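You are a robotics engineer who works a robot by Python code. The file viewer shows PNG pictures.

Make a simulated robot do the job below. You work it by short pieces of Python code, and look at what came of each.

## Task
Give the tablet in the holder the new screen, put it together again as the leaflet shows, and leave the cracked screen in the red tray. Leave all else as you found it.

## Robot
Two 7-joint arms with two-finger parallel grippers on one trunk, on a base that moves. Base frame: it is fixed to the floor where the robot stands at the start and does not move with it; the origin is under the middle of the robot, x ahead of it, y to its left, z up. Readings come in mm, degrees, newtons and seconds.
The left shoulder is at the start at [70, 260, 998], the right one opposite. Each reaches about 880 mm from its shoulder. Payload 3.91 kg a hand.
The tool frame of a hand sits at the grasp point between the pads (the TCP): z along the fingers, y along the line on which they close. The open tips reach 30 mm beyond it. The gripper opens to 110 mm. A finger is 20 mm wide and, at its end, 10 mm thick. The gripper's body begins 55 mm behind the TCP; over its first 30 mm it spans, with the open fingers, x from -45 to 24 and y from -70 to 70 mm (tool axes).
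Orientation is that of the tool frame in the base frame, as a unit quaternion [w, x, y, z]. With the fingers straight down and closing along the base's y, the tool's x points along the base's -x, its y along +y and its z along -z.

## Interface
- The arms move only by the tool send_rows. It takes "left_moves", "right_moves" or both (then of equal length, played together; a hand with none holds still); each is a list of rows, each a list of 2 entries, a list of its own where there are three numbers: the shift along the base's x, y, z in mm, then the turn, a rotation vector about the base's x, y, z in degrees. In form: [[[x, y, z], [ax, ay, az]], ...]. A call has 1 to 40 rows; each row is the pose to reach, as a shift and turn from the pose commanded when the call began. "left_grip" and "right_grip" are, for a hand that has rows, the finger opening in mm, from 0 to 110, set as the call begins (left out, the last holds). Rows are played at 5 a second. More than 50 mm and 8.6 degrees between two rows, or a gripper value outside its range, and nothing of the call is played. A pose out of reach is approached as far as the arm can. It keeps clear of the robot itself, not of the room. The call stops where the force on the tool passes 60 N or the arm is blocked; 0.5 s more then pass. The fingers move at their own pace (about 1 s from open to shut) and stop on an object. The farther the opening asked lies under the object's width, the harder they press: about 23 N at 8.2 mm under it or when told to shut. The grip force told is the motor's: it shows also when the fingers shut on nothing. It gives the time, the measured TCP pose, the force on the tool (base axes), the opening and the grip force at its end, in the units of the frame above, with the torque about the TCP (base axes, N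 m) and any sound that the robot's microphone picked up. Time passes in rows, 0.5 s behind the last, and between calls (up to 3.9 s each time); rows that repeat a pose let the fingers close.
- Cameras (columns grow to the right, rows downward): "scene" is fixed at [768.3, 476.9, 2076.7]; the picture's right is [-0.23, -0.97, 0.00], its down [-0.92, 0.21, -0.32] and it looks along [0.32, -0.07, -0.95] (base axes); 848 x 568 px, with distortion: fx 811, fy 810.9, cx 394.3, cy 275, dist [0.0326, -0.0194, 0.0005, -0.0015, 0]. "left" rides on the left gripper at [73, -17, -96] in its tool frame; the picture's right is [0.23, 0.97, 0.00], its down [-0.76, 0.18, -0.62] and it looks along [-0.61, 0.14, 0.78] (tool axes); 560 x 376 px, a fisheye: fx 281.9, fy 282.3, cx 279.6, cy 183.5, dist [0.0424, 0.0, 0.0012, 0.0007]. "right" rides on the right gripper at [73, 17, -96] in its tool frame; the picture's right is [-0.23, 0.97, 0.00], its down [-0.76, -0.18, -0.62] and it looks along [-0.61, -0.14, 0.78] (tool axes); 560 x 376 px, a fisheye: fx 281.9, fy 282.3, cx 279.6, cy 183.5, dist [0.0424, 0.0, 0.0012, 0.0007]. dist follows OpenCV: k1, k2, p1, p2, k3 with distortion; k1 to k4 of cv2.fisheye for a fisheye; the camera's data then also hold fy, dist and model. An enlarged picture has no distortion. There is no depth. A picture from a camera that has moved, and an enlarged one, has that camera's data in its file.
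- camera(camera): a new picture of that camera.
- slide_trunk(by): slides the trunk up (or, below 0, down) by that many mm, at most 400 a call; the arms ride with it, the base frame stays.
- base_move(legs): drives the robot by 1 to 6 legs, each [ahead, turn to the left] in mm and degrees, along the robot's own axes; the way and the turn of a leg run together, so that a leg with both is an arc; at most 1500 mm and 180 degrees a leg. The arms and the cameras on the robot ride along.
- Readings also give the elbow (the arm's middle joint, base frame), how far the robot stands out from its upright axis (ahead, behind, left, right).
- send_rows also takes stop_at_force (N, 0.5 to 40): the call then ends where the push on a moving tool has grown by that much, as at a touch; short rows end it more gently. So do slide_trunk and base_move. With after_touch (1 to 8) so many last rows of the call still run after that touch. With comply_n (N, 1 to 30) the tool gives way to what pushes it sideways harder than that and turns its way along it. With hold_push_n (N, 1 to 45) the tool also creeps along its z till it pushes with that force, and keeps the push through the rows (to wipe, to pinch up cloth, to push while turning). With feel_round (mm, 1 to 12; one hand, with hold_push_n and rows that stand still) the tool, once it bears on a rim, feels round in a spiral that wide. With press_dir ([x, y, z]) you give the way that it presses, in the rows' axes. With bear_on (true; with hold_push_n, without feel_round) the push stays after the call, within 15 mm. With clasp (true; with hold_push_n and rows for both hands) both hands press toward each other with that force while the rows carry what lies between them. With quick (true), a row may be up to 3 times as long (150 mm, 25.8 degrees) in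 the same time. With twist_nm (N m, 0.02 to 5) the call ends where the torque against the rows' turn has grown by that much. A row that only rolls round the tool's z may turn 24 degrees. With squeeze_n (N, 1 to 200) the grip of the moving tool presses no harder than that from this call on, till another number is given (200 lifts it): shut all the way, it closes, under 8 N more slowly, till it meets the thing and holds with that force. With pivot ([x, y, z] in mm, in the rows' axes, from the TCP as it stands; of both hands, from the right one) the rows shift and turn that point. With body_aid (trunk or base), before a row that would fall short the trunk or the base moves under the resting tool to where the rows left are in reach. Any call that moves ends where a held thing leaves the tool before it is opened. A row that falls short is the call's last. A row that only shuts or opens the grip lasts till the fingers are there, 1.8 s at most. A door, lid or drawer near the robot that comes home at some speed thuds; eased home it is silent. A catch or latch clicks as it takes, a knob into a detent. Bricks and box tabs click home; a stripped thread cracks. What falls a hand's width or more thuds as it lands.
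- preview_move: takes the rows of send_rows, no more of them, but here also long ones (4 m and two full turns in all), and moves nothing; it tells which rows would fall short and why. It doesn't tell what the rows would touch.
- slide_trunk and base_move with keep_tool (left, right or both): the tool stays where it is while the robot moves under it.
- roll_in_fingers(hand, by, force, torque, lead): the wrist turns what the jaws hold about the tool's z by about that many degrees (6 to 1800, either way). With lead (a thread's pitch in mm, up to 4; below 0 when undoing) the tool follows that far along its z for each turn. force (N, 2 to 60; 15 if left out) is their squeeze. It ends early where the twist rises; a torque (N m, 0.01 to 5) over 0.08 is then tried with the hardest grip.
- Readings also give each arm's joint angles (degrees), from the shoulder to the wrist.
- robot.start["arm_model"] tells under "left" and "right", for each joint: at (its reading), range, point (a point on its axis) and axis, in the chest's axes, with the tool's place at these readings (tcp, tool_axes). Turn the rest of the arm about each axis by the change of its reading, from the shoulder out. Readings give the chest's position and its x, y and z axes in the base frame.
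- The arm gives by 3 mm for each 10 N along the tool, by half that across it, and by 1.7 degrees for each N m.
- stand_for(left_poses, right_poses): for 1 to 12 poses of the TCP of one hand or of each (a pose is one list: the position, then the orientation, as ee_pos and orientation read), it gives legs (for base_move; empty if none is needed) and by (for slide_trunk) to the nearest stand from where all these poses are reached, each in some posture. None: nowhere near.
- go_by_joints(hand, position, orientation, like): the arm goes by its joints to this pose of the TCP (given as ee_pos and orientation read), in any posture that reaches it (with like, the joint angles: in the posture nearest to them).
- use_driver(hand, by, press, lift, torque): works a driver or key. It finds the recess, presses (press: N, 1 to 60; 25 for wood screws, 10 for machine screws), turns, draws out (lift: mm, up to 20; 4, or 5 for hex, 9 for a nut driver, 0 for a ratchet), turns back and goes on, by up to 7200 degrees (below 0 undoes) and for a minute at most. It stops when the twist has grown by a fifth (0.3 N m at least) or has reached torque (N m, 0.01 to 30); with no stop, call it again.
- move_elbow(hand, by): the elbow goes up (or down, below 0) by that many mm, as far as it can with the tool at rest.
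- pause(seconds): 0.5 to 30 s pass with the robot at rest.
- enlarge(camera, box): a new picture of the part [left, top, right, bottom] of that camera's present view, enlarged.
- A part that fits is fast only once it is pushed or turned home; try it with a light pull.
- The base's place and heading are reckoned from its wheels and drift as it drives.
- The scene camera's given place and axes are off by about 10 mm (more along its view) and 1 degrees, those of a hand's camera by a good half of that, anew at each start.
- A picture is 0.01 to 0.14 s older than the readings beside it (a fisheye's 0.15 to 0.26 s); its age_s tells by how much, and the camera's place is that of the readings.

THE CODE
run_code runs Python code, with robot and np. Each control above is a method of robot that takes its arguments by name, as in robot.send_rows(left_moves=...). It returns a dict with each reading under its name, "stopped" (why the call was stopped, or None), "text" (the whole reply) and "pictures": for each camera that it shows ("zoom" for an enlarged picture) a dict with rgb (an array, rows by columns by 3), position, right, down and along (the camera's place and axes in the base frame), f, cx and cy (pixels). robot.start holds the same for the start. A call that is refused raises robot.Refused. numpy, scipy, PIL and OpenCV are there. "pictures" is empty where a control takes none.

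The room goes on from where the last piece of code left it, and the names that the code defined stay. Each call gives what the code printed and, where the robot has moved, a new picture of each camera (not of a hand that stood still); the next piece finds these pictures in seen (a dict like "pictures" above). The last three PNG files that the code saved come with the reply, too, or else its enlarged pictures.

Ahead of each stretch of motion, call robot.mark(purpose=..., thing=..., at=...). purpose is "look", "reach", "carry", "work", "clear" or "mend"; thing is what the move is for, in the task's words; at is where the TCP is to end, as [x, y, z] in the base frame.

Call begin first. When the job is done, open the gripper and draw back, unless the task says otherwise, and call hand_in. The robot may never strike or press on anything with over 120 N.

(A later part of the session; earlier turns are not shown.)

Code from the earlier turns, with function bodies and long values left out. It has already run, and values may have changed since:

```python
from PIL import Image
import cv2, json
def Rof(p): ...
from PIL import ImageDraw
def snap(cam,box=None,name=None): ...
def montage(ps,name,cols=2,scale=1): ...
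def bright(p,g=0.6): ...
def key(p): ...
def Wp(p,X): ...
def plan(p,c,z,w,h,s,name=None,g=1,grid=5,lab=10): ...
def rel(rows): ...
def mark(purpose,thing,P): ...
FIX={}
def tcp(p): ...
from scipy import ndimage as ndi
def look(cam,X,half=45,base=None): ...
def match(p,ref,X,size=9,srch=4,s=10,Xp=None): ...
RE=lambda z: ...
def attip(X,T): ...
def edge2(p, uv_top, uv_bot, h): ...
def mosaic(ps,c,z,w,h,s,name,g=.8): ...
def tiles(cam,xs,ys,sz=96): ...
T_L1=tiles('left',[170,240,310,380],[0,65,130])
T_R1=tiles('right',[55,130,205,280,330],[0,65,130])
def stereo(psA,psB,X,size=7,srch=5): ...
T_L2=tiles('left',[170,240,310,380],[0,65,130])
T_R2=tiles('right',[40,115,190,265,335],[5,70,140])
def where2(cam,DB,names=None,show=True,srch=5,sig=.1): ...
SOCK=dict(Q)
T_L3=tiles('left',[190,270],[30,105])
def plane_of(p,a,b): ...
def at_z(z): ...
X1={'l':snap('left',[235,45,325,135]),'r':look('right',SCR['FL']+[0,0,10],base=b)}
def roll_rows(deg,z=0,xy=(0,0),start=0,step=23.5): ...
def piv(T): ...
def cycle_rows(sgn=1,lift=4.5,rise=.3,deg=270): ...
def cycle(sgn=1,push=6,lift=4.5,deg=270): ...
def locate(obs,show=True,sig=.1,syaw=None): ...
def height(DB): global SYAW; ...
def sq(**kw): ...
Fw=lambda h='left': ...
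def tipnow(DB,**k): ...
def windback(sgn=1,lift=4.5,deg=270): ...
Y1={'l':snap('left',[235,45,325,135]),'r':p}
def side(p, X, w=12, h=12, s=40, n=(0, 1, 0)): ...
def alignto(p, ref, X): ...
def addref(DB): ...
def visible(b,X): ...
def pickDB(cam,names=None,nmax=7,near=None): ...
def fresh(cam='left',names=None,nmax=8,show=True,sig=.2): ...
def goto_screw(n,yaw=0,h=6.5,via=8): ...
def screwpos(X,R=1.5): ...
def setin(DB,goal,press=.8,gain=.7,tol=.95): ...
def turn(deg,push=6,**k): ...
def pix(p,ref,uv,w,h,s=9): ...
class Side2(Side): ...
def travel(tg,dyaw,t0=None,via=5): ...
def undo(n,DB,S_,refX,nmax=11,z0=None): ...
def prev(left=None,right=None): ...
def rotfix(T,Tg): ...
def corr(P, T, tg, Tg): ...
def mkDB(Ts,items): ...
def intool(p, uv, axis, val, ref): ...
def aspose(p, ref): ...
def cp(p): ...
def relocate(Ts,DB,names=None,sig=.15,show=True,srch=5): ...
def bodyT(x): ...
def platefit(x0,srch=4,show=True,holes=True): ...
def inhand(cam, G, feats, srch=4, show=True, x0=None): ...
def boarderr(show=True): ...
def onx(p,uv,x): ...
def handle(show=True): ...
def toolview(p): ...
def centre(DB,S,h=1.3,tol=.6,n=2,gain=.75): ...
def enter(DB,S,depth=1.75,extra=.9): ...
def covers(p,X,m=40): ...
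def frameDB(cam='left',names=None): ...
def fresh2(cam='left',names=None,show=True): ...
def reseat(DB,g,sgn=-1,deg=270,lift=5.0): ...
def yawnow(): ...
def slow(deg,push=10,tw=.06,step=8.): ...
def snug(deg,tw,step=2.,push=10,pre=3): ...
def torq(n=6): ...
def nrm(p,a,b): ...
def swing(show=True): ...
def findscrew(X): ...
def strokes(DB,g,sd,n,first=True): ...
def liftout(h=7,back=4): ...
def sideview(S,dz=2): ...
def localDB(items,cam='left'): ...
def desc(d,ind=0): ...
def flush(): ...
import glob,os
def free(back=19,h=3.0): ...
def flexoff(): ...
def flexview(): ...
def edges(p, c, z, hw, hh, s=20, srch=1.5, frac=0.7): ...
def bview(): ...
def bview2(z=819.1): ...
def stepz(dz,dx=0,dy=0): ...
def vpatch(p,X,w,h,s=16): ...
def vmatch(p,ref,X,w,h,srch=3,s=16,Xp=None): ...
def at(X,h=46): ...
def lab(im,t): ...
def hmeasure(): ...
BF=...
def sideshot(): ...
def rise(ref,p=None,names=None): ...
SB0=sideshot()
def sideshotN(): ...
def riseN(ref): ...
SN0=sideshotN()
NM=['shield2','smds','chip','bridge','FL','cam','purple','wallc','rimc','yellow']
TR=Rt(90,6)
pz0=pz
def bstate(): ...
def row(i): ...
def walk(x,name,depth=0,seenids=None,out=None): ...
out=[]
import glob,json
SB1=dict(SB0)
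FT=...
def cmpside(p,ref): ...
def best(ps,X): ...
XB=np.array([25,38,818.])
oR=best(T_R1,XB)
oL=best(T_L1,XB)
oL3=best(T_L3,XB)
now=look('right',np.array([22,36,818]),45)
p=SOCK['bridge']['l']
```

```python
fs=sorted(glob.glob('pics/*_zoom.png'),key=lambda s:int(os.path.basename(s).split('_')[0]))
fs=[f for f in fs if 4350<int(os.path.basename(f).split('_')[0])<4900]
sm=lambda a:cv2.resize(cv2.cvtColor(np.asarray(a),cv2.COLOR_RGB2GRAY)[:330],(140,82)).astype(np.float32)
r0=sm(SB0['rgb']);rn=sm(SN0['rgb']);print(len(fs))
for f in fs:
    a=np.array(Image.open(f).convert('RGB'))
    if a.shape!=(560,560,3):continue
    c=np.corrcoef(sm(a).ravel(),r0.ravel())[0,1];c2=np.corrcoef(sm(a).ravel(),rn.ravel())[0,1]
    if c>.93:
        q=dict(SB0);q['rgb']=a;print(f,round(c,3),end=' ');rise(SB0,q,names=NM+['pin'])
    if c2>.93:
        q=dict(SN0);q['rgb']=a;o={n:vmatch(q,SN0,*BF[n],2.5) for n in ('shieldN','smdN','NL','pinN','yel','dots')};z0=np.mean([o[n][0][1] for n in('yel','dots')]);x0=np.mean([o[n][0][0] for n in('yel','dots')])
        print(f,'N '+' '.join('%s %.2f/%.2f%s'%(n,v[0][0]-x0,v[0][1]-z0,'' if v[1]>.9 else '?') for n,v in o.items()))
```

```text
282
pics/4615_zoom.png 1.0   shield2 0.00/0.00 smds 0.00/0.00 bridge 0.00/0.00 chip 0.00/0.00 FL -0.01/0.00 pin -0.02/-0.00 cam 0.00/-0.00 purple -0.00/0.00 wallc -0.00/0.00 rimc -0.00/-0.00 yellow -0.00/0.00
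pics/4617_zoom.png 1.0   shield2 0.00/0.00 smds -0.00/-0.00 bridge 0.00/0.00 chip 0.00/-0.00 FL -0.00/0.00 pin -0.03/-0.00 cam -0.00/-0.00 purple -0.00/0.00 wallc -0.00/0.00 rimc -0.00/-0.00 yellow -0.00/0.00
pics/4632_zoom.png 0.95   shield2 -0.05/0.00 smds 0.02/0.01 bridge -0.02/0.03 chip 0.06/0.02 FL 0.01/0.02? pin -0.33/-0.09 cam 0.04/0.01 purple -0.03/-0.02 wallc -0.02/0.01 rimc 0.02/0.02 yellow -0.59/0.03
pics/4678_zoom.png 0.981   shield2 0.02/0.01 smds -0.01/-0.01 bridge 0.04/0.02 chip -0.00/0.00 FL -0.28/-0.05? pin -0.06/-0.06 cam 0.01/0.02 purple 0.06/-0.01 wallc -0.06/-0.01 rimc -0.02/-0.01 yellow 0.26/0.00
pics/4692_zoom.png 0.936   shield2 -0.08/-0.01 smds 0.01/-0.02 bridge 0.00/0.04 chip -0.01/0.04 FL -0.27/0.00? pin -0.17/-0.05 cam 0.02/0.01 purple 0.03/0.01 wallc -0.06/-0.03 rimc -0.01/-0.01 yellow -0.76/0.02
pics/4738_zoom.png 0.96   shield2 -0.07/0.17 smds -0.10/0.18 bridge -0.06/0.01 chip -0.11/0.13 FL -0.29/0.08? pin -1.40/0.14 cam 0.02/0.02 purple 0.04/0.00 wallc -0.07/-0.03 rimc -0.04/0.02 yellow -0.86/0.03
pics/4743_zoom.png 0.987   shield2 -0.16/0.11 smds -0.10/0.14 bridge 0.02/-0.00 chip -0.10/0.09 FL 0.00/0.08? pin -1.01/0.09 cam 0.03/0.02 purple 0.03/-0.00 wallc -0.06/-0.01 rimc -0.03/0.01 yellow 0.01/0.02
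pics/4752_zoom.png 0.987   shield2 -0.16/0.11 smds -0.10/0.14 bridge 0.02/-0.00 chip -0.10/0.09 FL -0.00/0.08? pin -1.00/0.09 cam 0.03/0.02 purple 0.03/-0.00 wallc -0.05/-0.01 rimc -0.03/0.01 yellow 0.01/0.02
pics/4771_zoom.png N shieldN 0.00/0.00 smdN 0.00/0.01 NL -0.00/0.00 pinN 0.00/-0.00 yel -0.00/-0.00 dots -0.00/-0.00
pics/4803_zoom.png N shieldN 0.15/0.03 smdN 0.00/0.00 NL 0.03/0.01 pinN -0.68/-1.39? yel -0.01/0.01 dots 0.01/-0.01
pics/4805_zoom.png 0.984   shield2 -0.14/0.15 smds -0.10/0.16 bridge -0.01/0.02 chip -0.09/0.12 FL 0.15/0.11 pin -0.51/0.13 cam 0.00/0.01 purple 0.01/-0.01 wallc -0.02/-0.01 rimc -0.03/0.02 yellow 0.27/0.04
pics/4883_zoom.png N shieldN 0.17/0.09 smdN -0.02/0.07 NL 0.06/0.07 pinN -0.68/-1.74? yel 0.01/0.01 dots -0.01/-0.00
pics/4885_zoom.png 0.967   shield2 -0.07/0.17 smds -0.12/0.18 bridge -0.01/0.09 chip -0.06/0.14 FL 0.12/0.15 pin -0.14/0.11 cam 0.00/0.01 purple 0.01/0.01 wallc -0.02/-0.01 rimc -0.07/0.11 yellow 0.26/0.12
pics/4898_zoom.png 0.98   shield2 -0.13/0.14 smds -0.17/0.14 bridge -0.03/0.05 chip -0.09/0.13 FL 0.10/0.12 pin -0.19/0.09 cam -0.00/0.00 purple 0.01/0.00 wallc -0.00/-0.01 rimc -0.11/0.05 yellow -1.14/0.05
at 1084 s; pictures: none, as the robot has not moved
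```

```python
EXP=[]
def prof(p,x0,x1,y0,y1,z,axis,s=40):
    xs=np.arange(x0,x1,1/s);ys=np.arange(y0,y1,1/s);X,Y=np.meshgrid(xs,ys,indexing='ij')
    uv=Wp(p,np.c_[X.ravel(),Y.ravel(),np.full(X.size,z)]).reshape(*X.shape,2).astype(np.float32)
    im=cv2.remap(np.asarray(p['rgb']),uv[...,0],uv[...,1],cv2.INTER_CUBIC).astype(float)
    return (ys,im.mean(0)) if axis=='y' else (xs,im.mean(1))
def edge(p,box,z,axis,f,sign):
    t,c=prof(p,*box,z,axis);v=ndi.gaussian_filter1d(f(c),2);g=np.gradient(v)*sign;i=g[3:-3].argmax()+3;w=np.clip(g[max(i-6,0):i+7]-g[i]*.4,0,None);return float((t[max(i-6,0):i+7]*w).sum()/w.sum())
OR=lambda c:c[:,0]-c[:,2];GRN=lambda c:c[:,1]-(c[:,0]+c[:,2])/2;LUM=lambda c:c.mean(1)
BREF=now
BF2=[('chip',[11.9,47.2,817],5.5),('smd1',[6.7,43.2,816.9],4),('smd2',[1.5,49,816.9],6),('smd3',[12,54.2,816.9],3.5),('smd4',[5.8,55.4,816.9],3.5)]
def rec(label):
    FIX.pop(key(snap('right')),None)
    b=snap('right');ps=look('right',np.array([22,36,818]),45,b)
    for it in range(2):
        ms=[(match(ps,BREF,np.array(X,float),s,5 if it==0 else 1.2),np.array(X,float)) for n,X,s in BF2+[('bat',[33,19,819.2],5),('win',[14,23,815.1],3.5)]]
        locate([(ps,m[0],X) for m,X in ms if m[1]>.8],show=False,sig=.03)
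    m={n:match(ps,BREF,np.array(X,float),s,1.2)[2]-X for n,X,s in BF2+[('bat',[33,19,819.2],5),('win',[14,23,815.1],3.5)]}
    d=dict(near=edge(ps,(18,33,24.5,29),819.7,'y',OR,1),xlo=edge(ps,(13.5,18,27.8,30),819.7,'x',OR,1),xhi=edge(ps,(34.9,37,27.8,30),819.7,'x',LUM,-1))
    d['xfar']=edge(ps,(14,17.5,44,47),819.7,'x',OR,1);d['far']=edge(ps,(d['xfar']+.2,d['xfar']+.7,46.5,51.5),819.7,'y',OR,-1)
    d['sock']=edge(ps,(18,33,22.5,24.4),814,'y',LUM,-1)
    P,T=tcp(ps);print(label,'F',np.round(Fw('right'),1),'tip',np.round(P+30*T[:,2],2),{k:round(v,2) for k,v in d.items()},'res',{k:np.round(v[:2],2).tolist() for k,v in m.items() if k in('chip','bat','win')})
    EXP.append((label,ps,d,Fw('right')));return ps
p=rec('popped')
def rz(*steps,hold=2):
    rows=[[list(s)] for s in steps];r=sq(right_moves=rel(rows+[rows[-1]]*hold));return [l for l in r['text'].split('\n') if 'heard' in l]
```

```text
popped F [-0.5  0.8  0.6] tip [ 28.72  42.97 829.72] {'near': 28.85, 'xlo': 17.63, 'xhi': 36.57, 'xfar': 15.46, 'far': 50.06, 'sock': 23.72} res {'chip': [-0.01, 0.05], 'bat': [0.25, 0.01], 'win': [0.46, -0.0]}
at 1084 s; pictures: 5006_zoom.png
```

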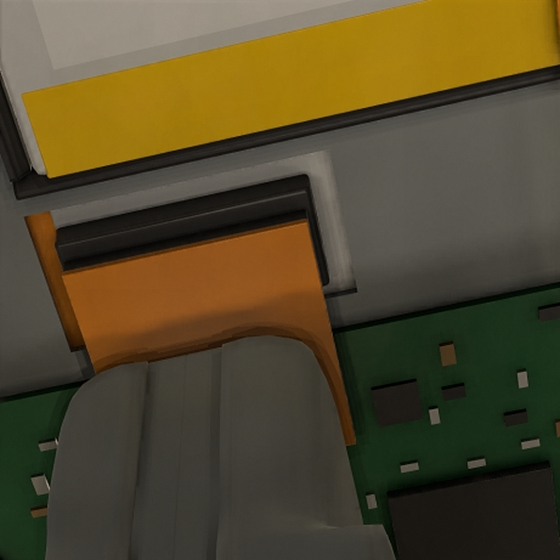

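```python
FIX.pop(key(snap('right')),None);P,T,D=fresh2('right')
def freeze(p):
    c=cp(p);q=dict(p);q.update(cam='fixed',_R=Rof(c),_o=np.array(c['position']));return q
BREF=freeze(look('right',np.array([22,36,818]),45))
EXP=[];p=rec('popped')
```

```text
right TCP [ 26.41  36.03 861.1 ] ypr [90.12  6.22 -0.08] tip [ 26.45  39.28 831.27] corr [-0.01 -0.03  0.06 -2.49 -2.94 -0.21] res [0.36 0.02 0.59]
  ncc {'sim': 0.9, 'dots': 0.72, 'yellow': 0.59}
popped F [-0.5  0.8  0.6] tip [ 26.48  39.34 831.12] {'near': 25.98, 'xlo': 15.76, 'xhi': 36.13, 'xfar': 15.92, 'far': 48.45, 'sock': 23.99} res {'chip': [0.01, -0.0], 'bat': [-0.02, -0.01], 'win': [-0.01, 0.0]}
at 1084 s; pictures: 5016_zoom.png, 5018_zoom.png, 5021_zoom.png
```

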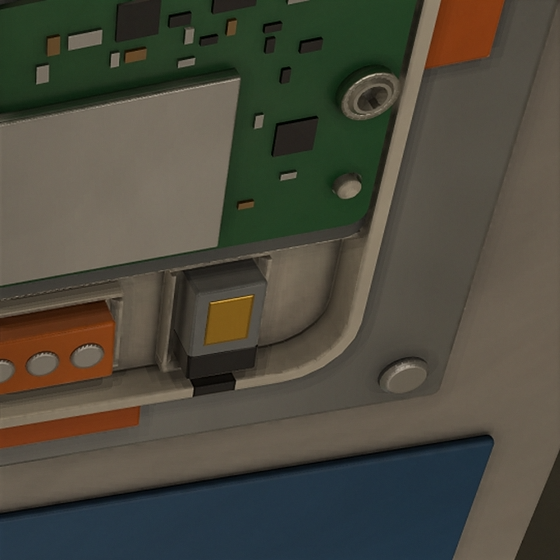

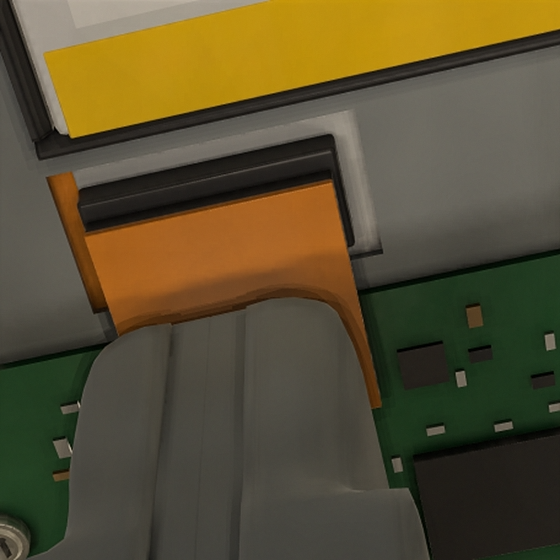

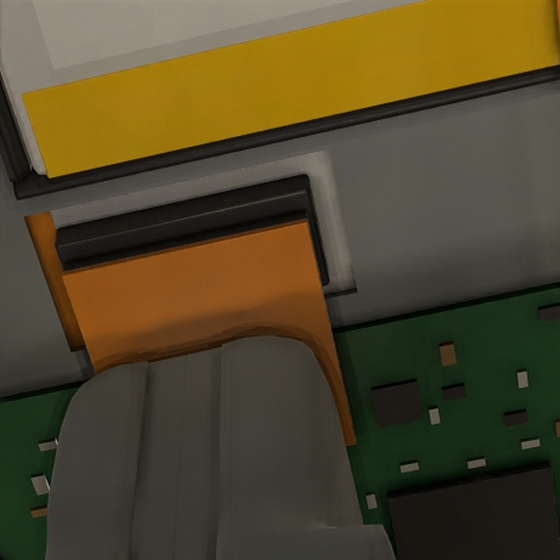

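```python
mark('mend','bridge cable',attip([26.6,48.3,822],TR)[0])
rz((0,3.5,-2.5),(0,7.5,-5.5),(0,8.8,-7.6),hold=1);p=rec('hover')
```

```text
hover F [ 0.2 -0.4  0.7] tip [ 25.54  47.37 825.24] {'near': 26.01, 'xlo': 15.75, 'xhi': 36.11, 'xfar': 15.72, 'far': 49.56, 'sock': 24.16} res {'chip': [0.0, 0.01], 'bat': [-0.03, 0.03], 'win': [0.13, -0.07]}
at 1085 s; pictures: scene, right, 5025_zoom.png
```

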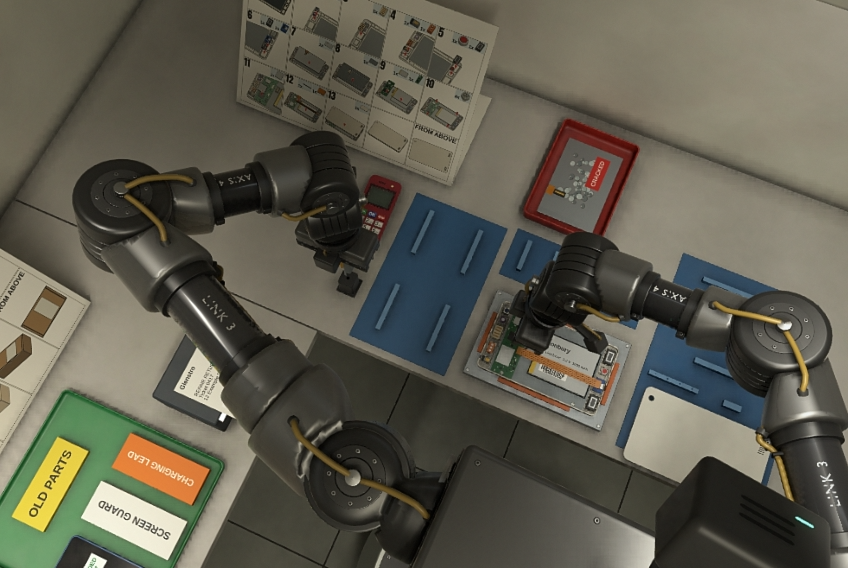

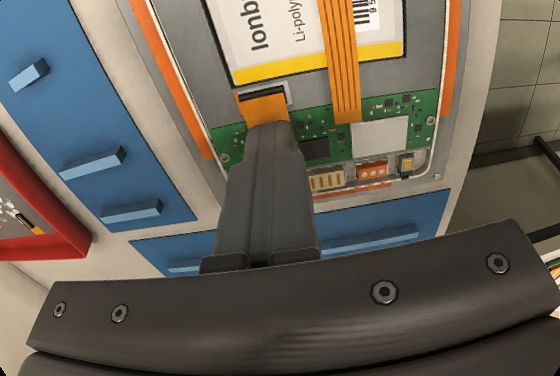

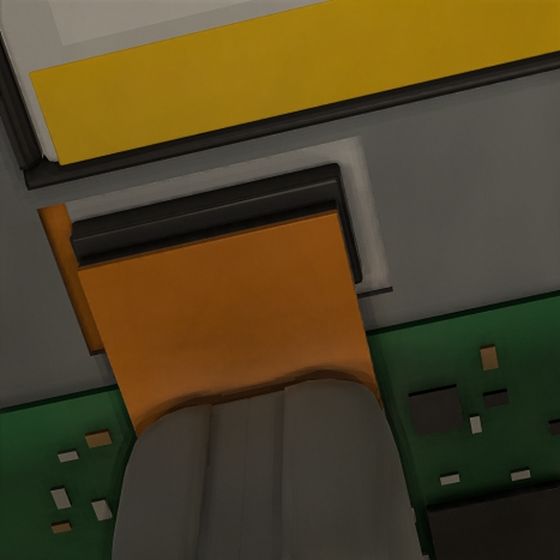

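```python
rz((1.8,.3,-1.0),(2.6,.5,-2.0),(2.6,.5,-2.6),(2.6,.5,-3.0),hold=3);p=rec('touch')
```

```text
['heard: snap'] None
touch F [-2.8 -0.3  7. ] tip [ 28.    49.55 822.69] {'near': 26.01, 'xlo': 17.13, 'xhi': 35.07, 'xfar': 17.28, 'far': 48.42, 'sock': 24.12} res {'chip': [0.02, 0.01], 'bat': [-0.01, 0.04], 'win': [-0.02, -0.1]}
at 1087 s; pictures: scene, right, 5030_zoom.png
```

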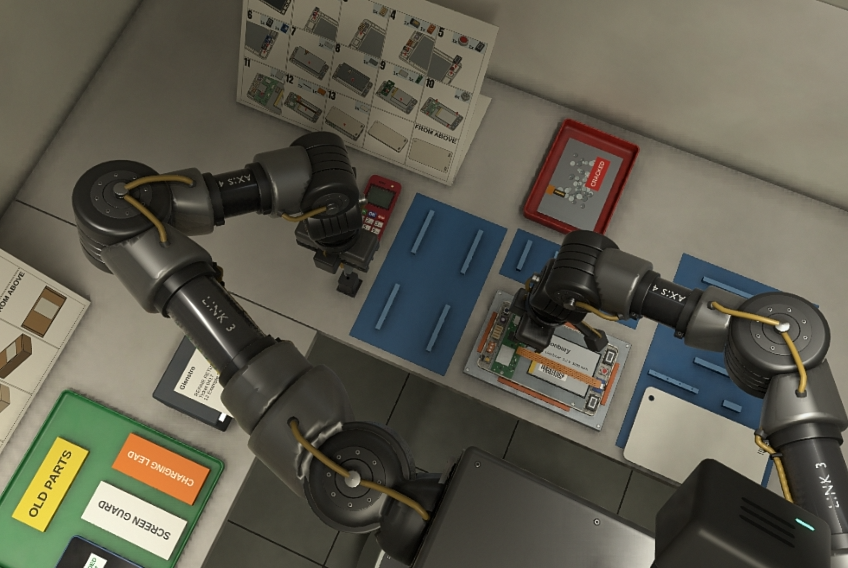

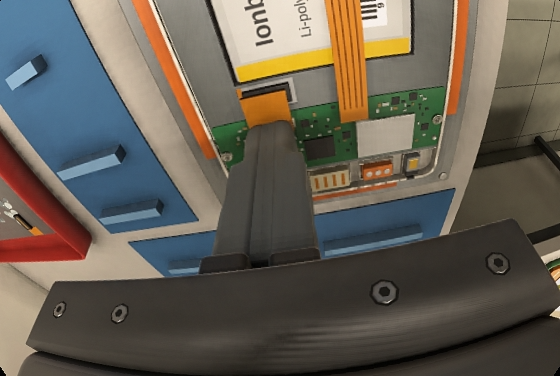

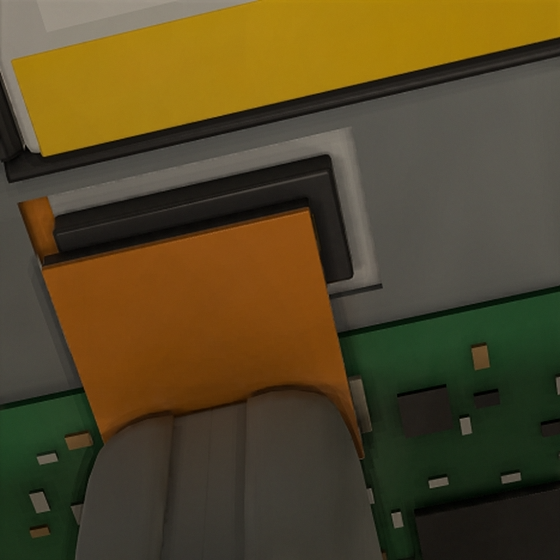

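```python
rz((-.5,0,0),(-1.1,0,0),(-1.6,0,0),hold=3);p=rec('back')
```

```text
back F [-0.3  1.   8.9] tip [ 27.53  49.53 822.82] {'near': 26.01, 'xlo': 16.72, 'xhi': 35.77, 'xfar': 16.85, 'far': 48.41, 'sock': 24.14} res {'chip': [0.02, 0.01], 'bat': [-0.0, 0.05], 'win': [0.0, -0.09]}
at 1088 s; pictures: scene, 5035_zoom.png
```

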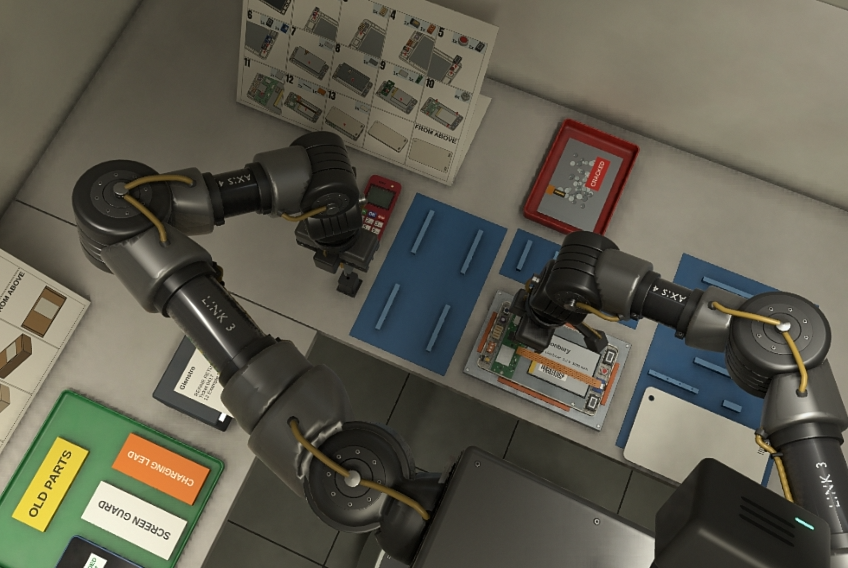

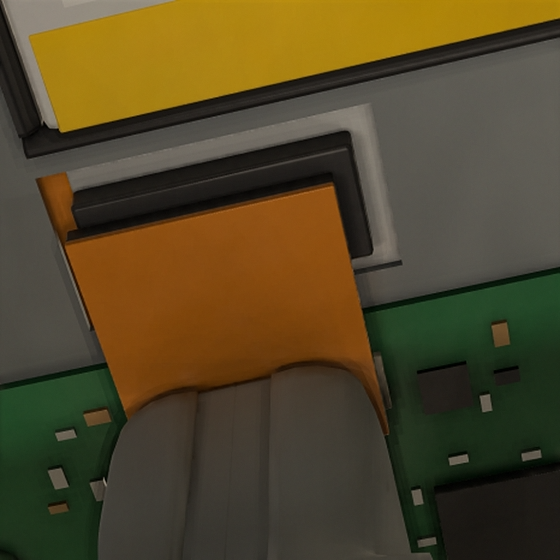

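```python
def band(ps):
    t,c=prof(ps,20,32,22,28,819.7,'y');v=ndi.gaussian_filter1d(LUM(c),1.5);return t,v
h=rz((0,0,.5),(0,0,1.0),(0,0,1.3),hold=3);p=rec('r1')
if not h:
    h=rz((0,0,.3),(0,0,.6),hold=3);p=rec('r2')
import matplotlib;matplotlib.use('Agg');import matplotlib.pyplot as plt
def bandplot():
    plt.figure(figsize=(12,7))
    for l,ps,d,F in EXP:plt.plot(*band(ps),label='%s %.1f'%(l,F[2]))
    plt.legend();plt.grid();plt.savefig('pl.png');plt.close()
bandplot()
```

```text
r1 F [-2.2  0.6  2.8] tip [ 26.67  49.54 823.02] {'near': 26.0, 'xlo': 15.69, 'xhi': 36.02, 'xfar': 15.85, 'far': 48.57, 'sock': 24.12} res {'chip': [0.01, 0.01], 'bat': [-0.01, 0.05], 'win': [-0.01, -0.09]}
r2 F [-1.8 -0.1  2.7] tip [ 26.67  49.53 823.03] {'near': 26.0, 'xlo': 15.7, 'xhi': 36.02, 'xfar': 15.85, 'far': 48.58, 'sock': 24.12} res {'chip': [0.01, 0.01], 'bat': [-0.06, 0.06], 'win': [-0.02, -0.09]}
Traceback (most recent call last):
  File "code362", line 6, in <module>
    import matplotlib;matplotlib.use('Agg');import matplotlib.pyplot as plt
    ^^^^^^^^^^^^^^^^^
ModuleNotFoundError: No module named 'matplotlib'
at 1090 s; pictures: scene, 5040_zoom.png, 5044_zoom.png
```

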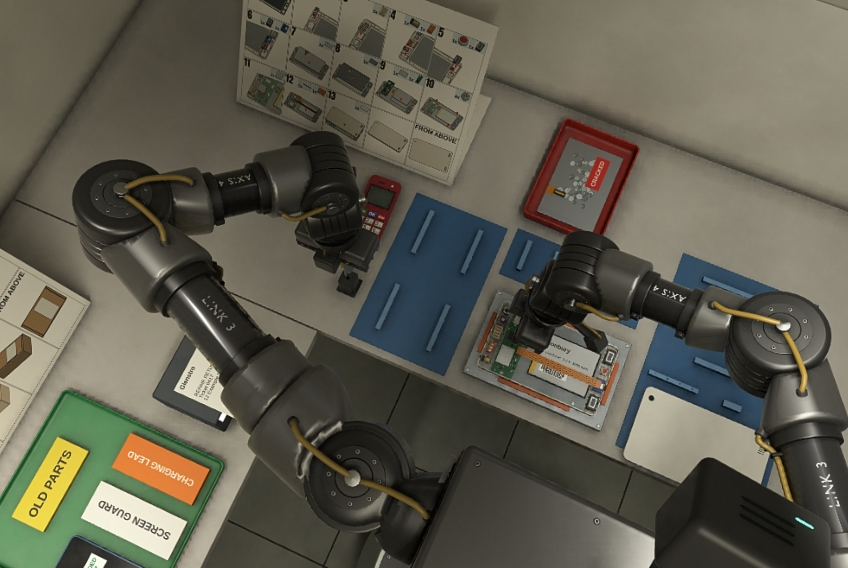

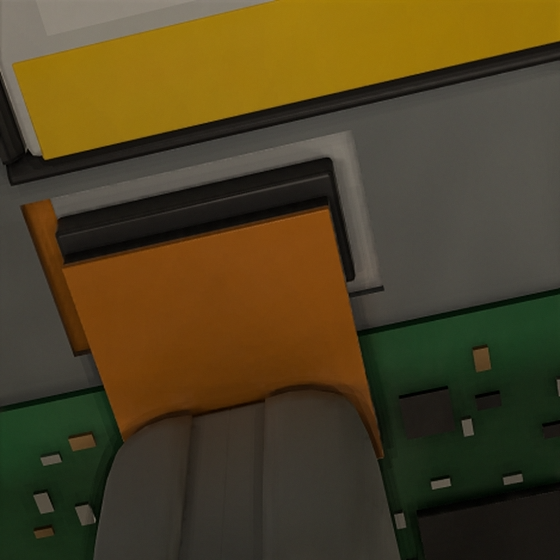

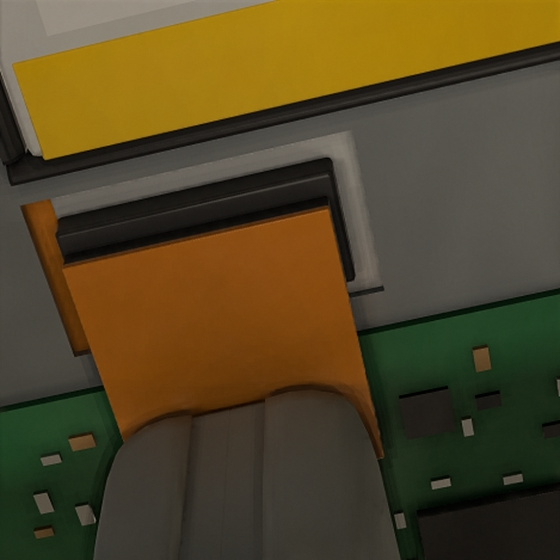

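```python
def bandplot(name='pl.png'):
    ims=[]
    for l,ps,d,F in EXP:
        im=plan(ps,(18.5,27),818,12,10,45,None,.45,1,1);I=Image.fromarray(im);ImageDraw.Draw(I).text((30,30),'%s %.1f N'%(l,F[2]),fill='red');ims.append(np.array(I))
    montage(ims,name,3)
bandplot()
for l,ps,d,F in EXP:
    t,v=band(ps);print(l,cp(ps)['position'].round(1),np.round(v[20:200:5]).astype(int).tolist())
```

```text
popped [  7.4 -38.  938.3] [17, 19, 21, 22, 23, 24, 23, 25, 25, 36, 47, 31, 28, 27, 26, 25, 25, 24, 24, 21, 16, 10, 7, 10, 12, 15, 17, 25, 45, 45, 54, 83, 85, 83, 84, 84]
hover [  6.4 -29.8 932.5] [15, 15, 18, 19, 21, 22, 23, 22, 23, 22, 36, 42, 28, 27, 25, 24, 24, 23, 23, 22, 18, 14, 8, 7, 9, 12, 15, 19, 39, 44, 51, 73, 71, 70, 69, 69]
touch [  9.1 -27.8 929.9] [18, 17, 20, 21, 22, 23, 24, 23, 25, 24, 41, 45, 31, 29, 28, 27, 26, 26, 25, 24, 21, 16, 9, 9, 10, 13, 16, 21, 42, 46, 57, 82, 78, 77, 77, 77]
back [  8.4 -28.2 929.7] [17, 19, 21, 23, 24, 25, 26, 25, 27, 26, 46, 45, 32, 31, 30, 29, 28, 27, 27, 26, 23, 18, 10, 9, 11, 13, 17, 20, 44, 50, 57, 86, 82, 80, 80, 80]
r1 [  7.8 -28.  930.1] [14, 15, 18, 19, 20, 21, 22, 21, 23, 22, 40, 38, 27, 26, 25, 24, 24, 23, 22, 22, 20, 17, 9, 7, 8, 10, 12, 17, 39, 42, 54, 75, 71, 70, 70, 70]
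r2 [  7.8 -28.  930.1] [15, 17, 20, 21, 22, 23, 24, 23, 25, 24, 44, 41, 30, 29, 28, 27, 26, 26, 25, 24, 22, 18, 11, 8, 10, 11, 14, 19, 42, 46, 59, 81, 77, 76, 76, 76]
at 1090 s; pictures: pl.png
```

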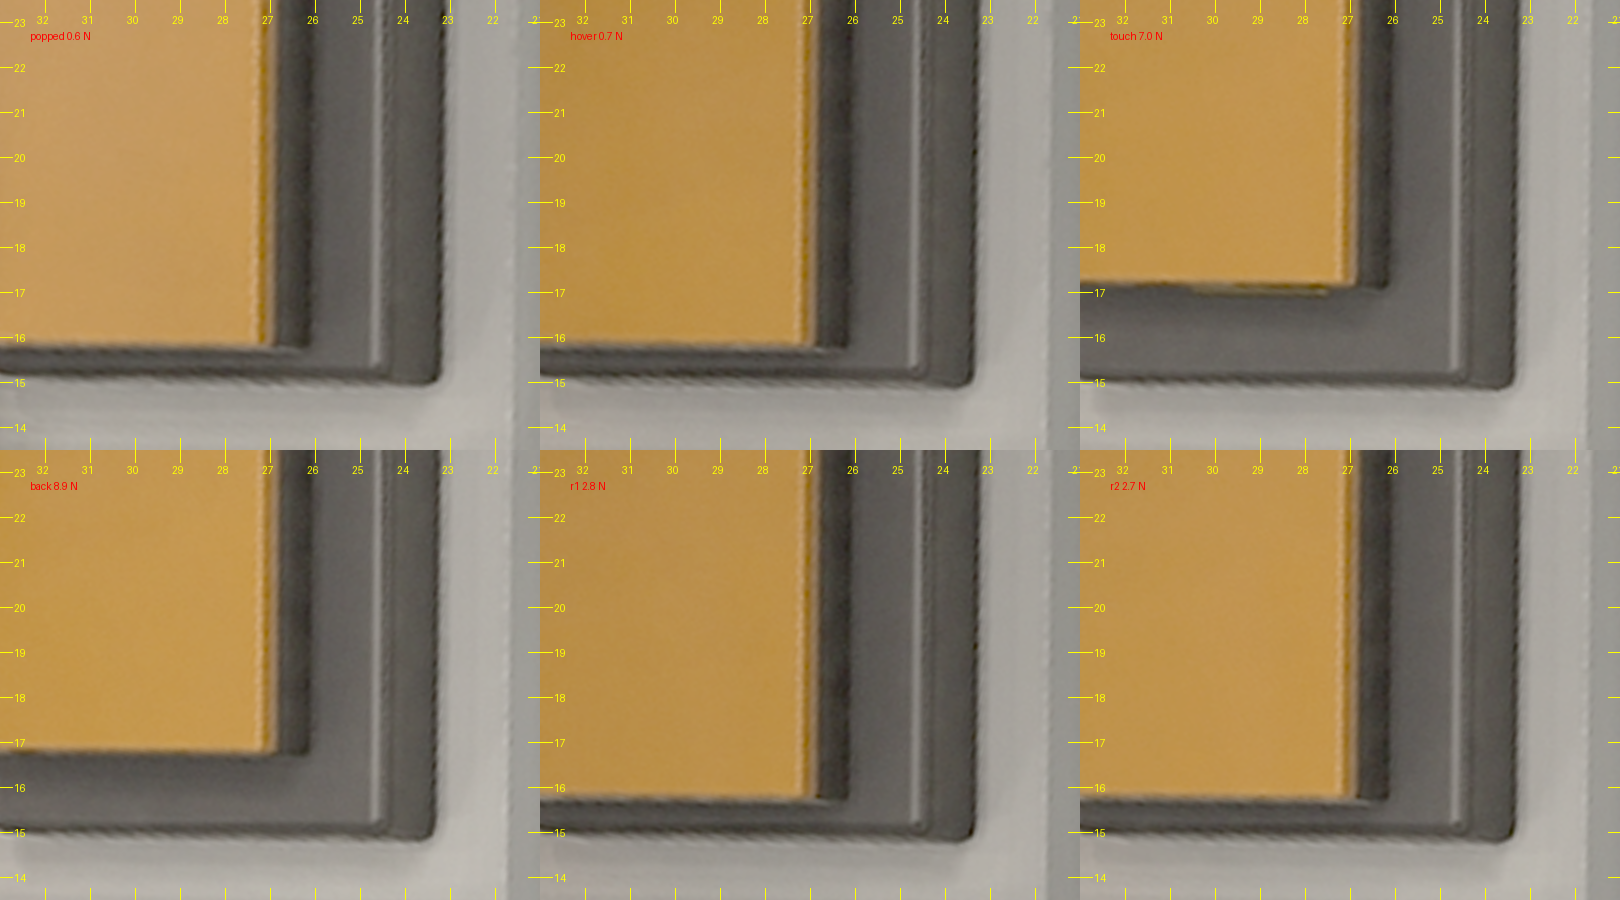

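```python
pr_=[p for n,p in out if n=="v['pr']"][0];zz_=[p for n,p in out if n=="v['zz']"][0];y1_=[p for n,p in out if n=="v['Y1']"][0]
FT2={'gold':([25.5,29.7,817.9],22,2.2),'cream':([25.5,47,817.3],22,2.6),'cream2':([-11,47,817.3],16,2.6),'chip':([7,60,817],15,2.5),'smds':([45,49,816.5],10,4),'cam':([43,89,818],11,6),'purple':([27,89,818],10,5),'wallc':([55,97,817],8,4),'sim':([8,89,817.4],14,4),'rimc':([38,23,816],5,4),'FL':([54.5,57.6,817.3],5,2.6)}
for nm,ref in(('X1',X1['r']),('zz',zz_),('y1',y1_)):
    o={n:vmatch(pr_,ref,np.array(X,float),w,h,3.5) for n,(X,w,h) in FT2.items()};z0=np.mean([o[n][0] for n in('cam','purple','sim')],0)
    print(nm,cp(ref)['position'].round(1),cp(pr_)['position'].round(1),z0.round(2),' '.join('%s %.2f/%.2f(%.2f)'%(n,*(v[0]-z0),v[1]) for n,v in o.items()))
montage([cv2.convertScaleAbs(vpatch(p,np.array([27,38,818.]),50,22,30),alpha=1.8) for p in(X1['r'],zz_,pr_)],'pl.png',1)
```

```text
X1 [ -15.4 -380.9  949.3] [ -15.3 -383.7  950.1] [1.55 1.5 ] gold -0.02/-1.24(0.93) cream -0.11/-1.13(0.99) cream2 -5.05/2.00(0.00) chip 1.26/-1.09(0.19) smds 0.08/-1.17(0.96) cam 1.04/-1.06(0.96) purple 0.91/-0.94(0.94) wallc 0.94/-1.00(0.98) sim -1.96/2.00(0.16) rimc -0.43/-1.45(0.98) FL 0.43/-1.31(0.89)
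zz [ -14.3 -380.7  951. ] [ -15.3 -383.7  950.1] [ 0.4  -2.24] gold -0.88/-0.07(0.96) cream -0.84/-0.10(0.97) cream2 -3.90/5.74(0.00) chip 2.15/0.90(0.06) smds -1.37/-0.15(0.97) cam -0.52/-0.04(0.94) purple -0.67/0.08(0.96) wallc -0.43/-0.08(0.97) sim 1.18/-0.04(0.06) rimc -1.71/-0.13(0.98) FL -0.88/0.07(0.92)
y1 [ -14.3 -380.5  950.9] [ -15.3 -383.7  950.1] [ 0.04 -1.98] gold -0.75/-0.10(0.96) cream -0.82/-0.07(0.97) cream2 -3.54/5.48(0.00) chip 2.12/0.58(0.14) smds -1.31/-0.09(0.97) cam -0.48/0.01(0.94) purple -0.65/0.12(0.94) wallc -0.40/-0.03(0.96) sim 1.14/-0.12(0.09) rimc -1.74/-0.10(0.97) FL -0.55/0.15(0.92)
at 1090 s; pictures: pl.png
```

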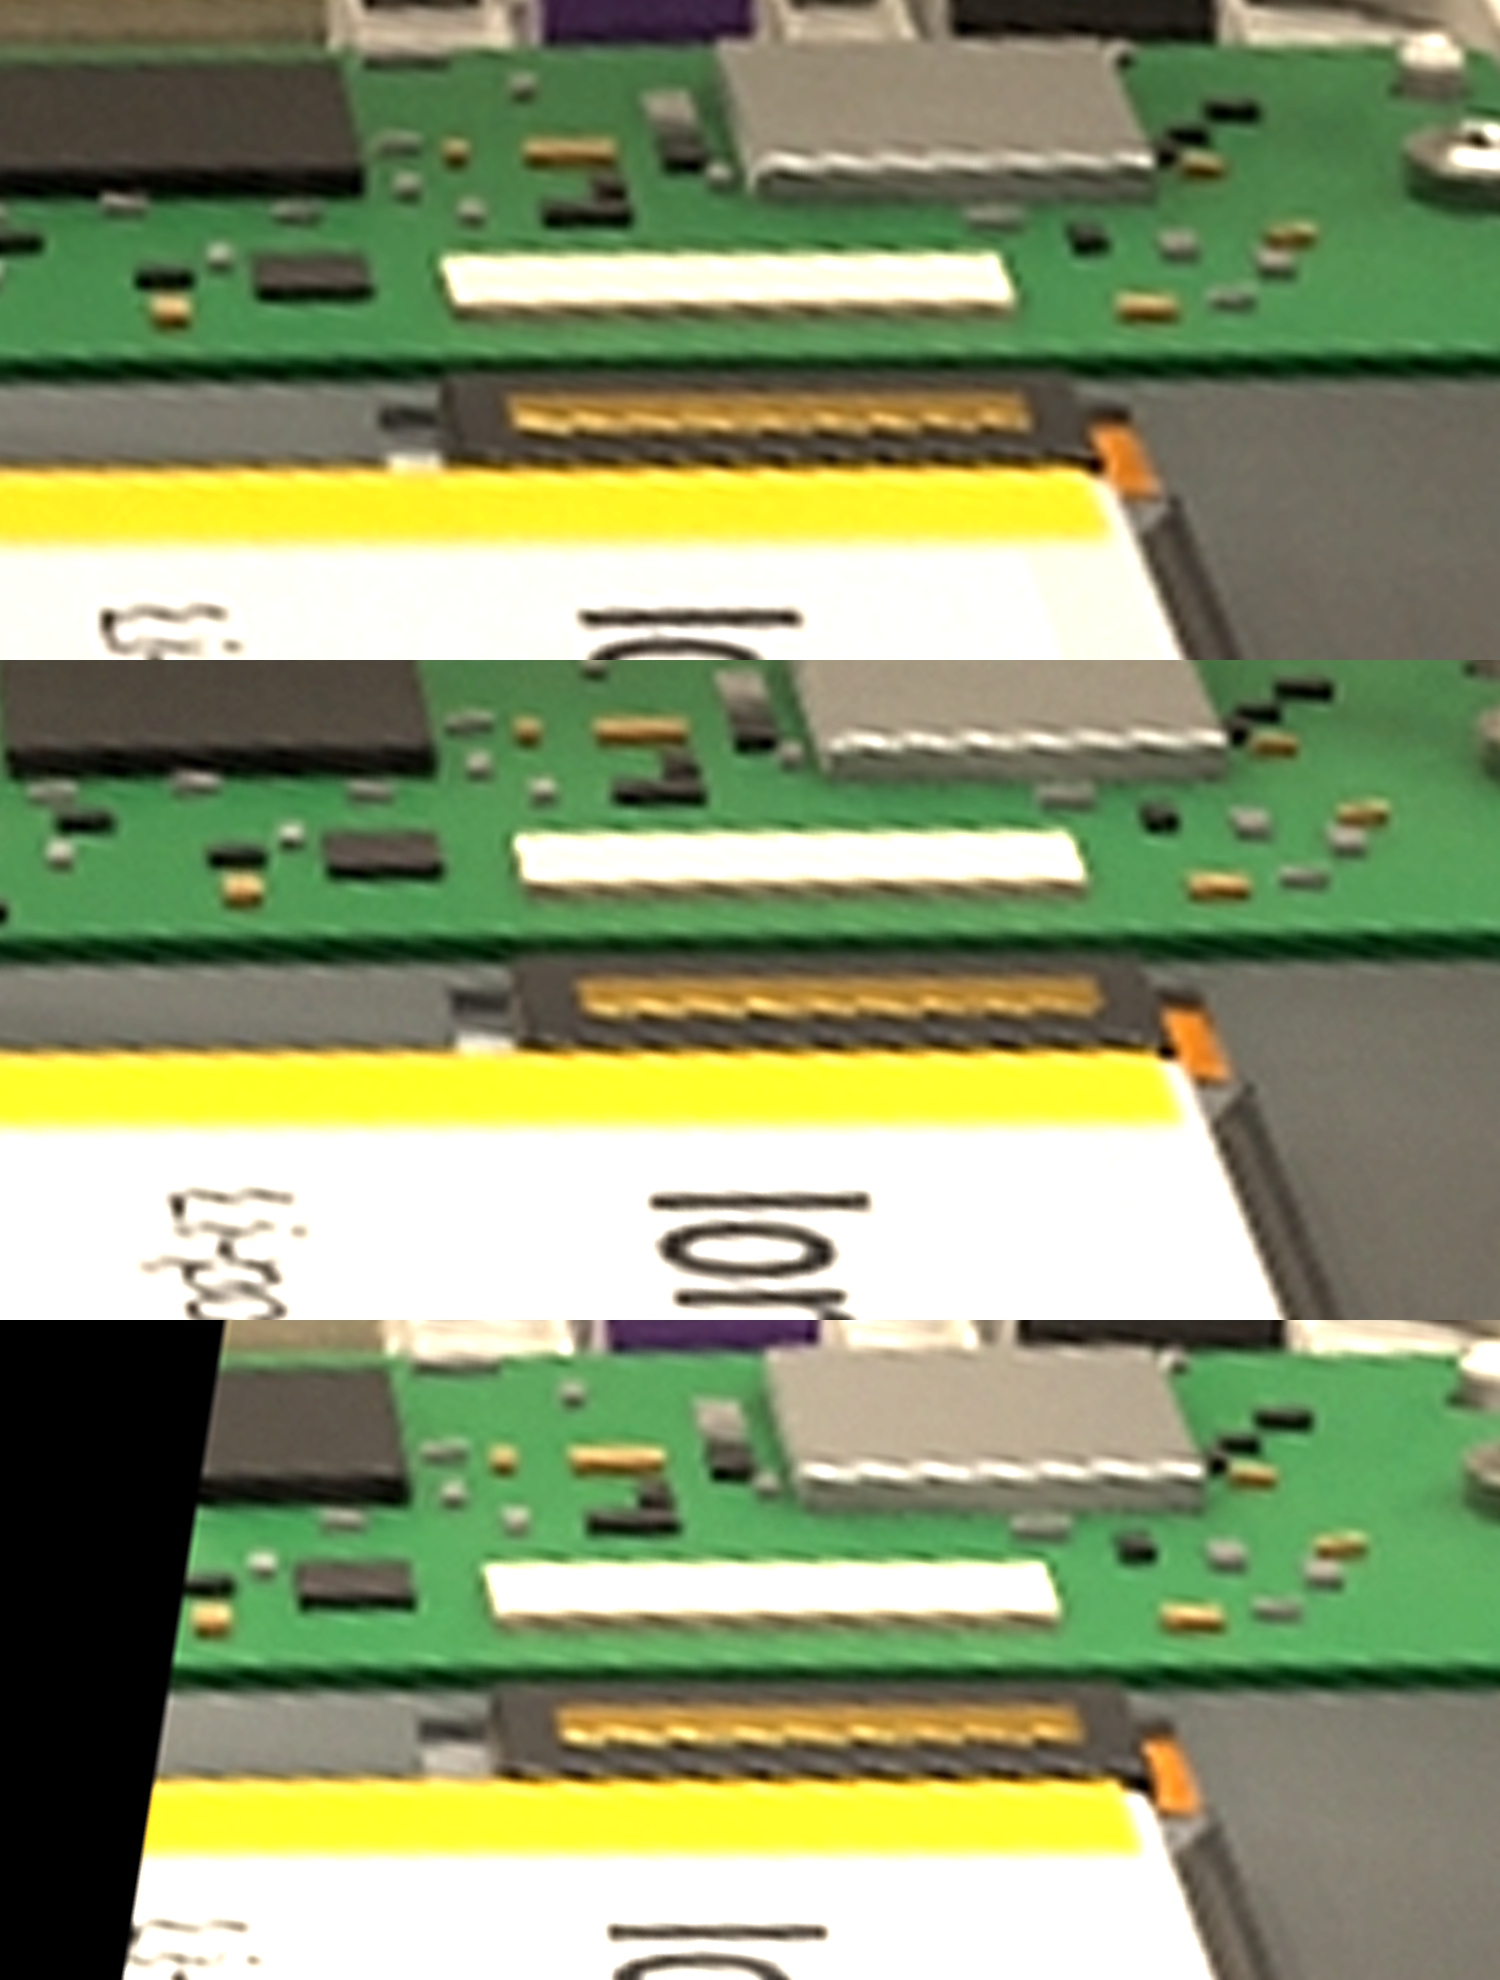

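```python
h=rz((-.15,0,.2),(-.3,0,.4),hold=4);p=rec('r3')
```

```text
r3 F [-1.3  1.1  3.3] tip [ 26.72  49.55 822.89] {'near': 25.99, 'xlo': 15.72, 'xhi': 36.06, 'xfar': 15.86, 'far': 48.58, 'sock': 24.12} res {'chip': [0.02, 0.01], 'bat': [0.02, 0.05], 'win': [-0.05, -0.11]}
at 1092 s; pictures: scene, 5049_zoom.png
```

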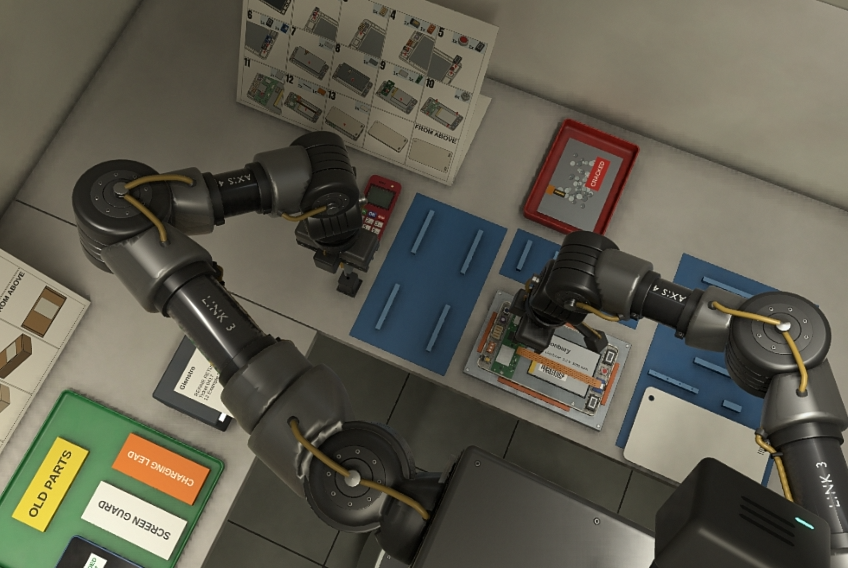

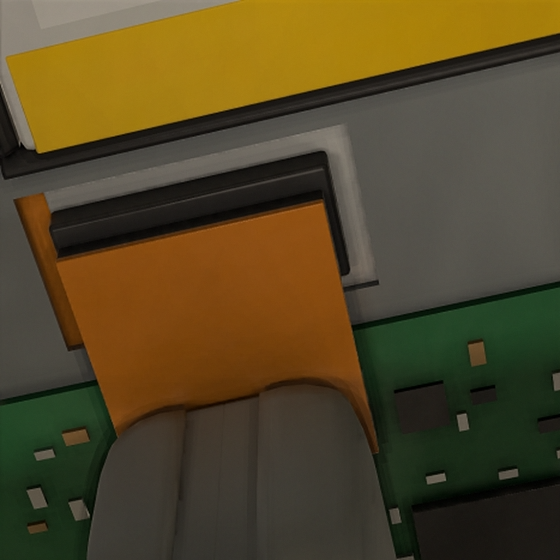

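```python
for k in range(4):
    h=rz((0,0,.25),(0,0,.55),hold=3);p=rec('r%d'%(4+k))
    if h or tcp(p)[0][2]+30*tcp(p)[1][2,2]>823.6:break
```

```text
['heard: pop'] None
r4 F [-1.1  0.3  0.8] tip [ 27.28  48.83 823.05] {'near': 25.55, 'xlo': 16.22, 'xhi': 36.62, 'xfar': 16.33, 'far': 47.87, 'sock': 24.13} res {'chip': [0.03, 0.01], 'bat': [0.03, 0.04], 'win': [-0.04, -0.1]}
at 1093 s; pictures: scene, 5054_zoom.png
```

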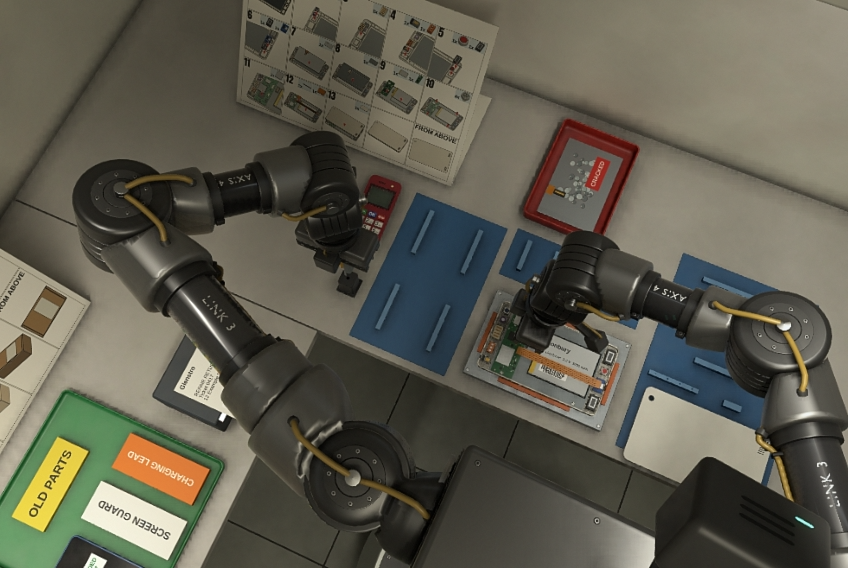

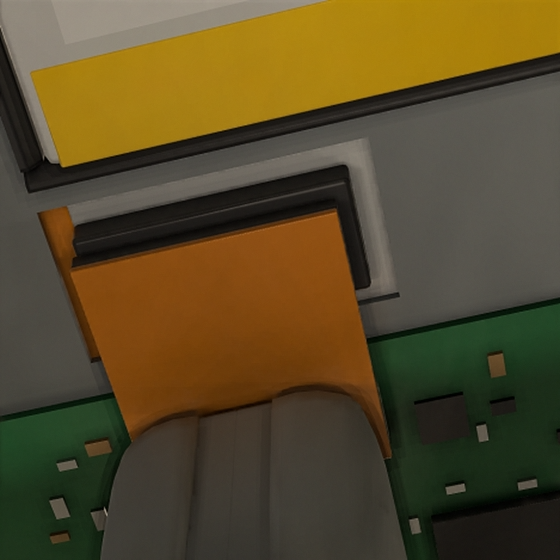

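```python
oR2=best(T_R2,XB);oR3=SOCK['r1']
def meas(ps,lab,left=False):
    c=cp(ps)['position']
    ms=[(n,match(ps,oR if not left else oL,np.array(X,float),s,4)) for n,X,s in [('chip',[12.5,47.5,817],6),('smd',[7.5,44,817],6)]]
    d=np.mean([m[2]-X for (n,m),X in zip(ms,([12.5,47.5,817],[7.5,44,817]))],0)
    f=edge(ps,(20,34,46,52.5),819.7,'y',OR,-1);n=edge(ps,(20,26 if left else 34,23,30),819.7,'y',OR,1)
    print(lab,c.round(1),'shift',d[:2].round(2),[round(m[1],2) for n_,m in ms],'far %.2f near %.2f L %.2f'%(f-d[1],n-d[1],f-n),end=' ')
    if not left:
        t,cc=prof(ps,20,33,24,30,817.9,'y');v=ndi.gaussian_filter1d(LUM(cc),2);m=(t>24.5)&(t<n+.2);print('sock highlight %.2f'%(t[m][v[m].argmax()]-d[1]))
    else:print()
meas(oR,'R welded');meas(oR2,'R loose, plate pressed');meas(oR3,'R loose, plate pressed 2')
meas(oL,'L welded',True);meas(best(T_L2,XB),'L loose',True)
montage([plan(p,(22,38),817,40,34,22,None,.6,1,5) for p in(oR,oR2)],'pl.png',2)
```

```text
R welded [ -19.2 -143.4  918.9] shift [-0. -0.] [1.0, 1.0] far 49.15 near 27.28 L 21.87 sock highlight 25.45
R loose, plate pressed [ -21.2 -143.1  901.1] shift [ 1.92 -0.27] [0.9, 0.52] far 49.77 near 27.22 L 22.55 sock highlight 26.12
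R loose, plate pressed 2 [ -21.5 -141.7  902.3] shift [ 1.89 -2.91] [0.58, 0.36] far 51.03 near 26.90 L 24.12 Traceback (most recent call last):
  File "code367", line 11, in <module>
    meas(oR,'R welded');meas(oR2,'R loose, plate pressed');meas(oR3,'R loose, plate pressed 2')
                                                           ~~~~^^^^^^^^^^^^^^^^^^^^^^^^^^^^^^^^
  File "code367", line 9, in meas
    t,cc=prof(ps,20,33,24,30,817.9,'y');v=ndi.gaussian_filter1d(LUM(cc),2);m=(t>24.5)&(t<n+.2);print('sock highlight %.2f'%(t[m][v[m].argmax()]-d[1]))
                                                                                                                                 ~~~~~~~~~~~^^
ValueError: attempt to get argmax of an empty sequence
at 1093 s; pictures: none, as the robot has not moved
```

```python
oRf=freeze(oR)
FE=[([12.5,47.5,817],6),([7.5,44,817],5),([41,44,816.9],4),([2,49,816.9],6),([44,51,816.9],6),([20,19,819.2],(8,7)),([33,17,819.2],(8,9)),([12.5,54.5,817],4)]
def regis(p,ref,FE,s0=9):
    FIX.pop(key(p),None)
    for it in range(3):
        ms=[(match(p,ref,np.array(X,float),s,[s0,2,1][it]),np.array(X,float)) for X,s in FE if all(20<c<540 for c in Wp(p,np.array(X,float))[0])]
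        locate([(p,m[0],X) for m,X in ms if m[1]>.75],show=False,sig=.05)
    print('  ',[(round(m[1],2),np.round(m[2]-X,2)[:2].tolist()) for m,X in ms]);return freeze(p)
old=dict(FIX)
a2=regis(oR2,oRf,FE)
FIX.clear();FIX.update(old)
for lab,ps in(('welded',oRf),('loose, plate pressed',a2)):
    f=edge(ps,(20,34,46,52.5),819.7,'y',OR,-1);n=edge(ps,(20,34,23,30),819.7,'y',OR,1)
    t,cc=prof(ps,20,33,23.5,28,817.9,'y');v=ndi.gaussian_filter1d(LUM(cc),2);m=(t>24.5)&(t<27)
    print(lab,cp(ps)['position'].round(1),'far %.2f near %.2f L %.2f sock %.2f'%(f,n,f-n,t[m][v[m].argmax()]))
montage([plan(p,(24,38),817,44,44,20,None,.6,1,5) for p in(oRf,a2)],'q1.png',2)
```

```text
[(0.9, [-0.07, -0.01]), (0.95, [-0.03, -0.07]), (0.96, [0.05, 0.01]), (0.89, [0.85, -0.04]), (0.95, [-0.24, -0.09])]
welded [ -19.2 -143.4  918.9] far 49.15 near 27.27 L 21.87 sock 25.45
loose, plate pressed [ -21.7 -143.4  900.7] far 49.03 near 26.40 L 22.62 sock 25.32
at 1093 s; pictures: q1.png
```

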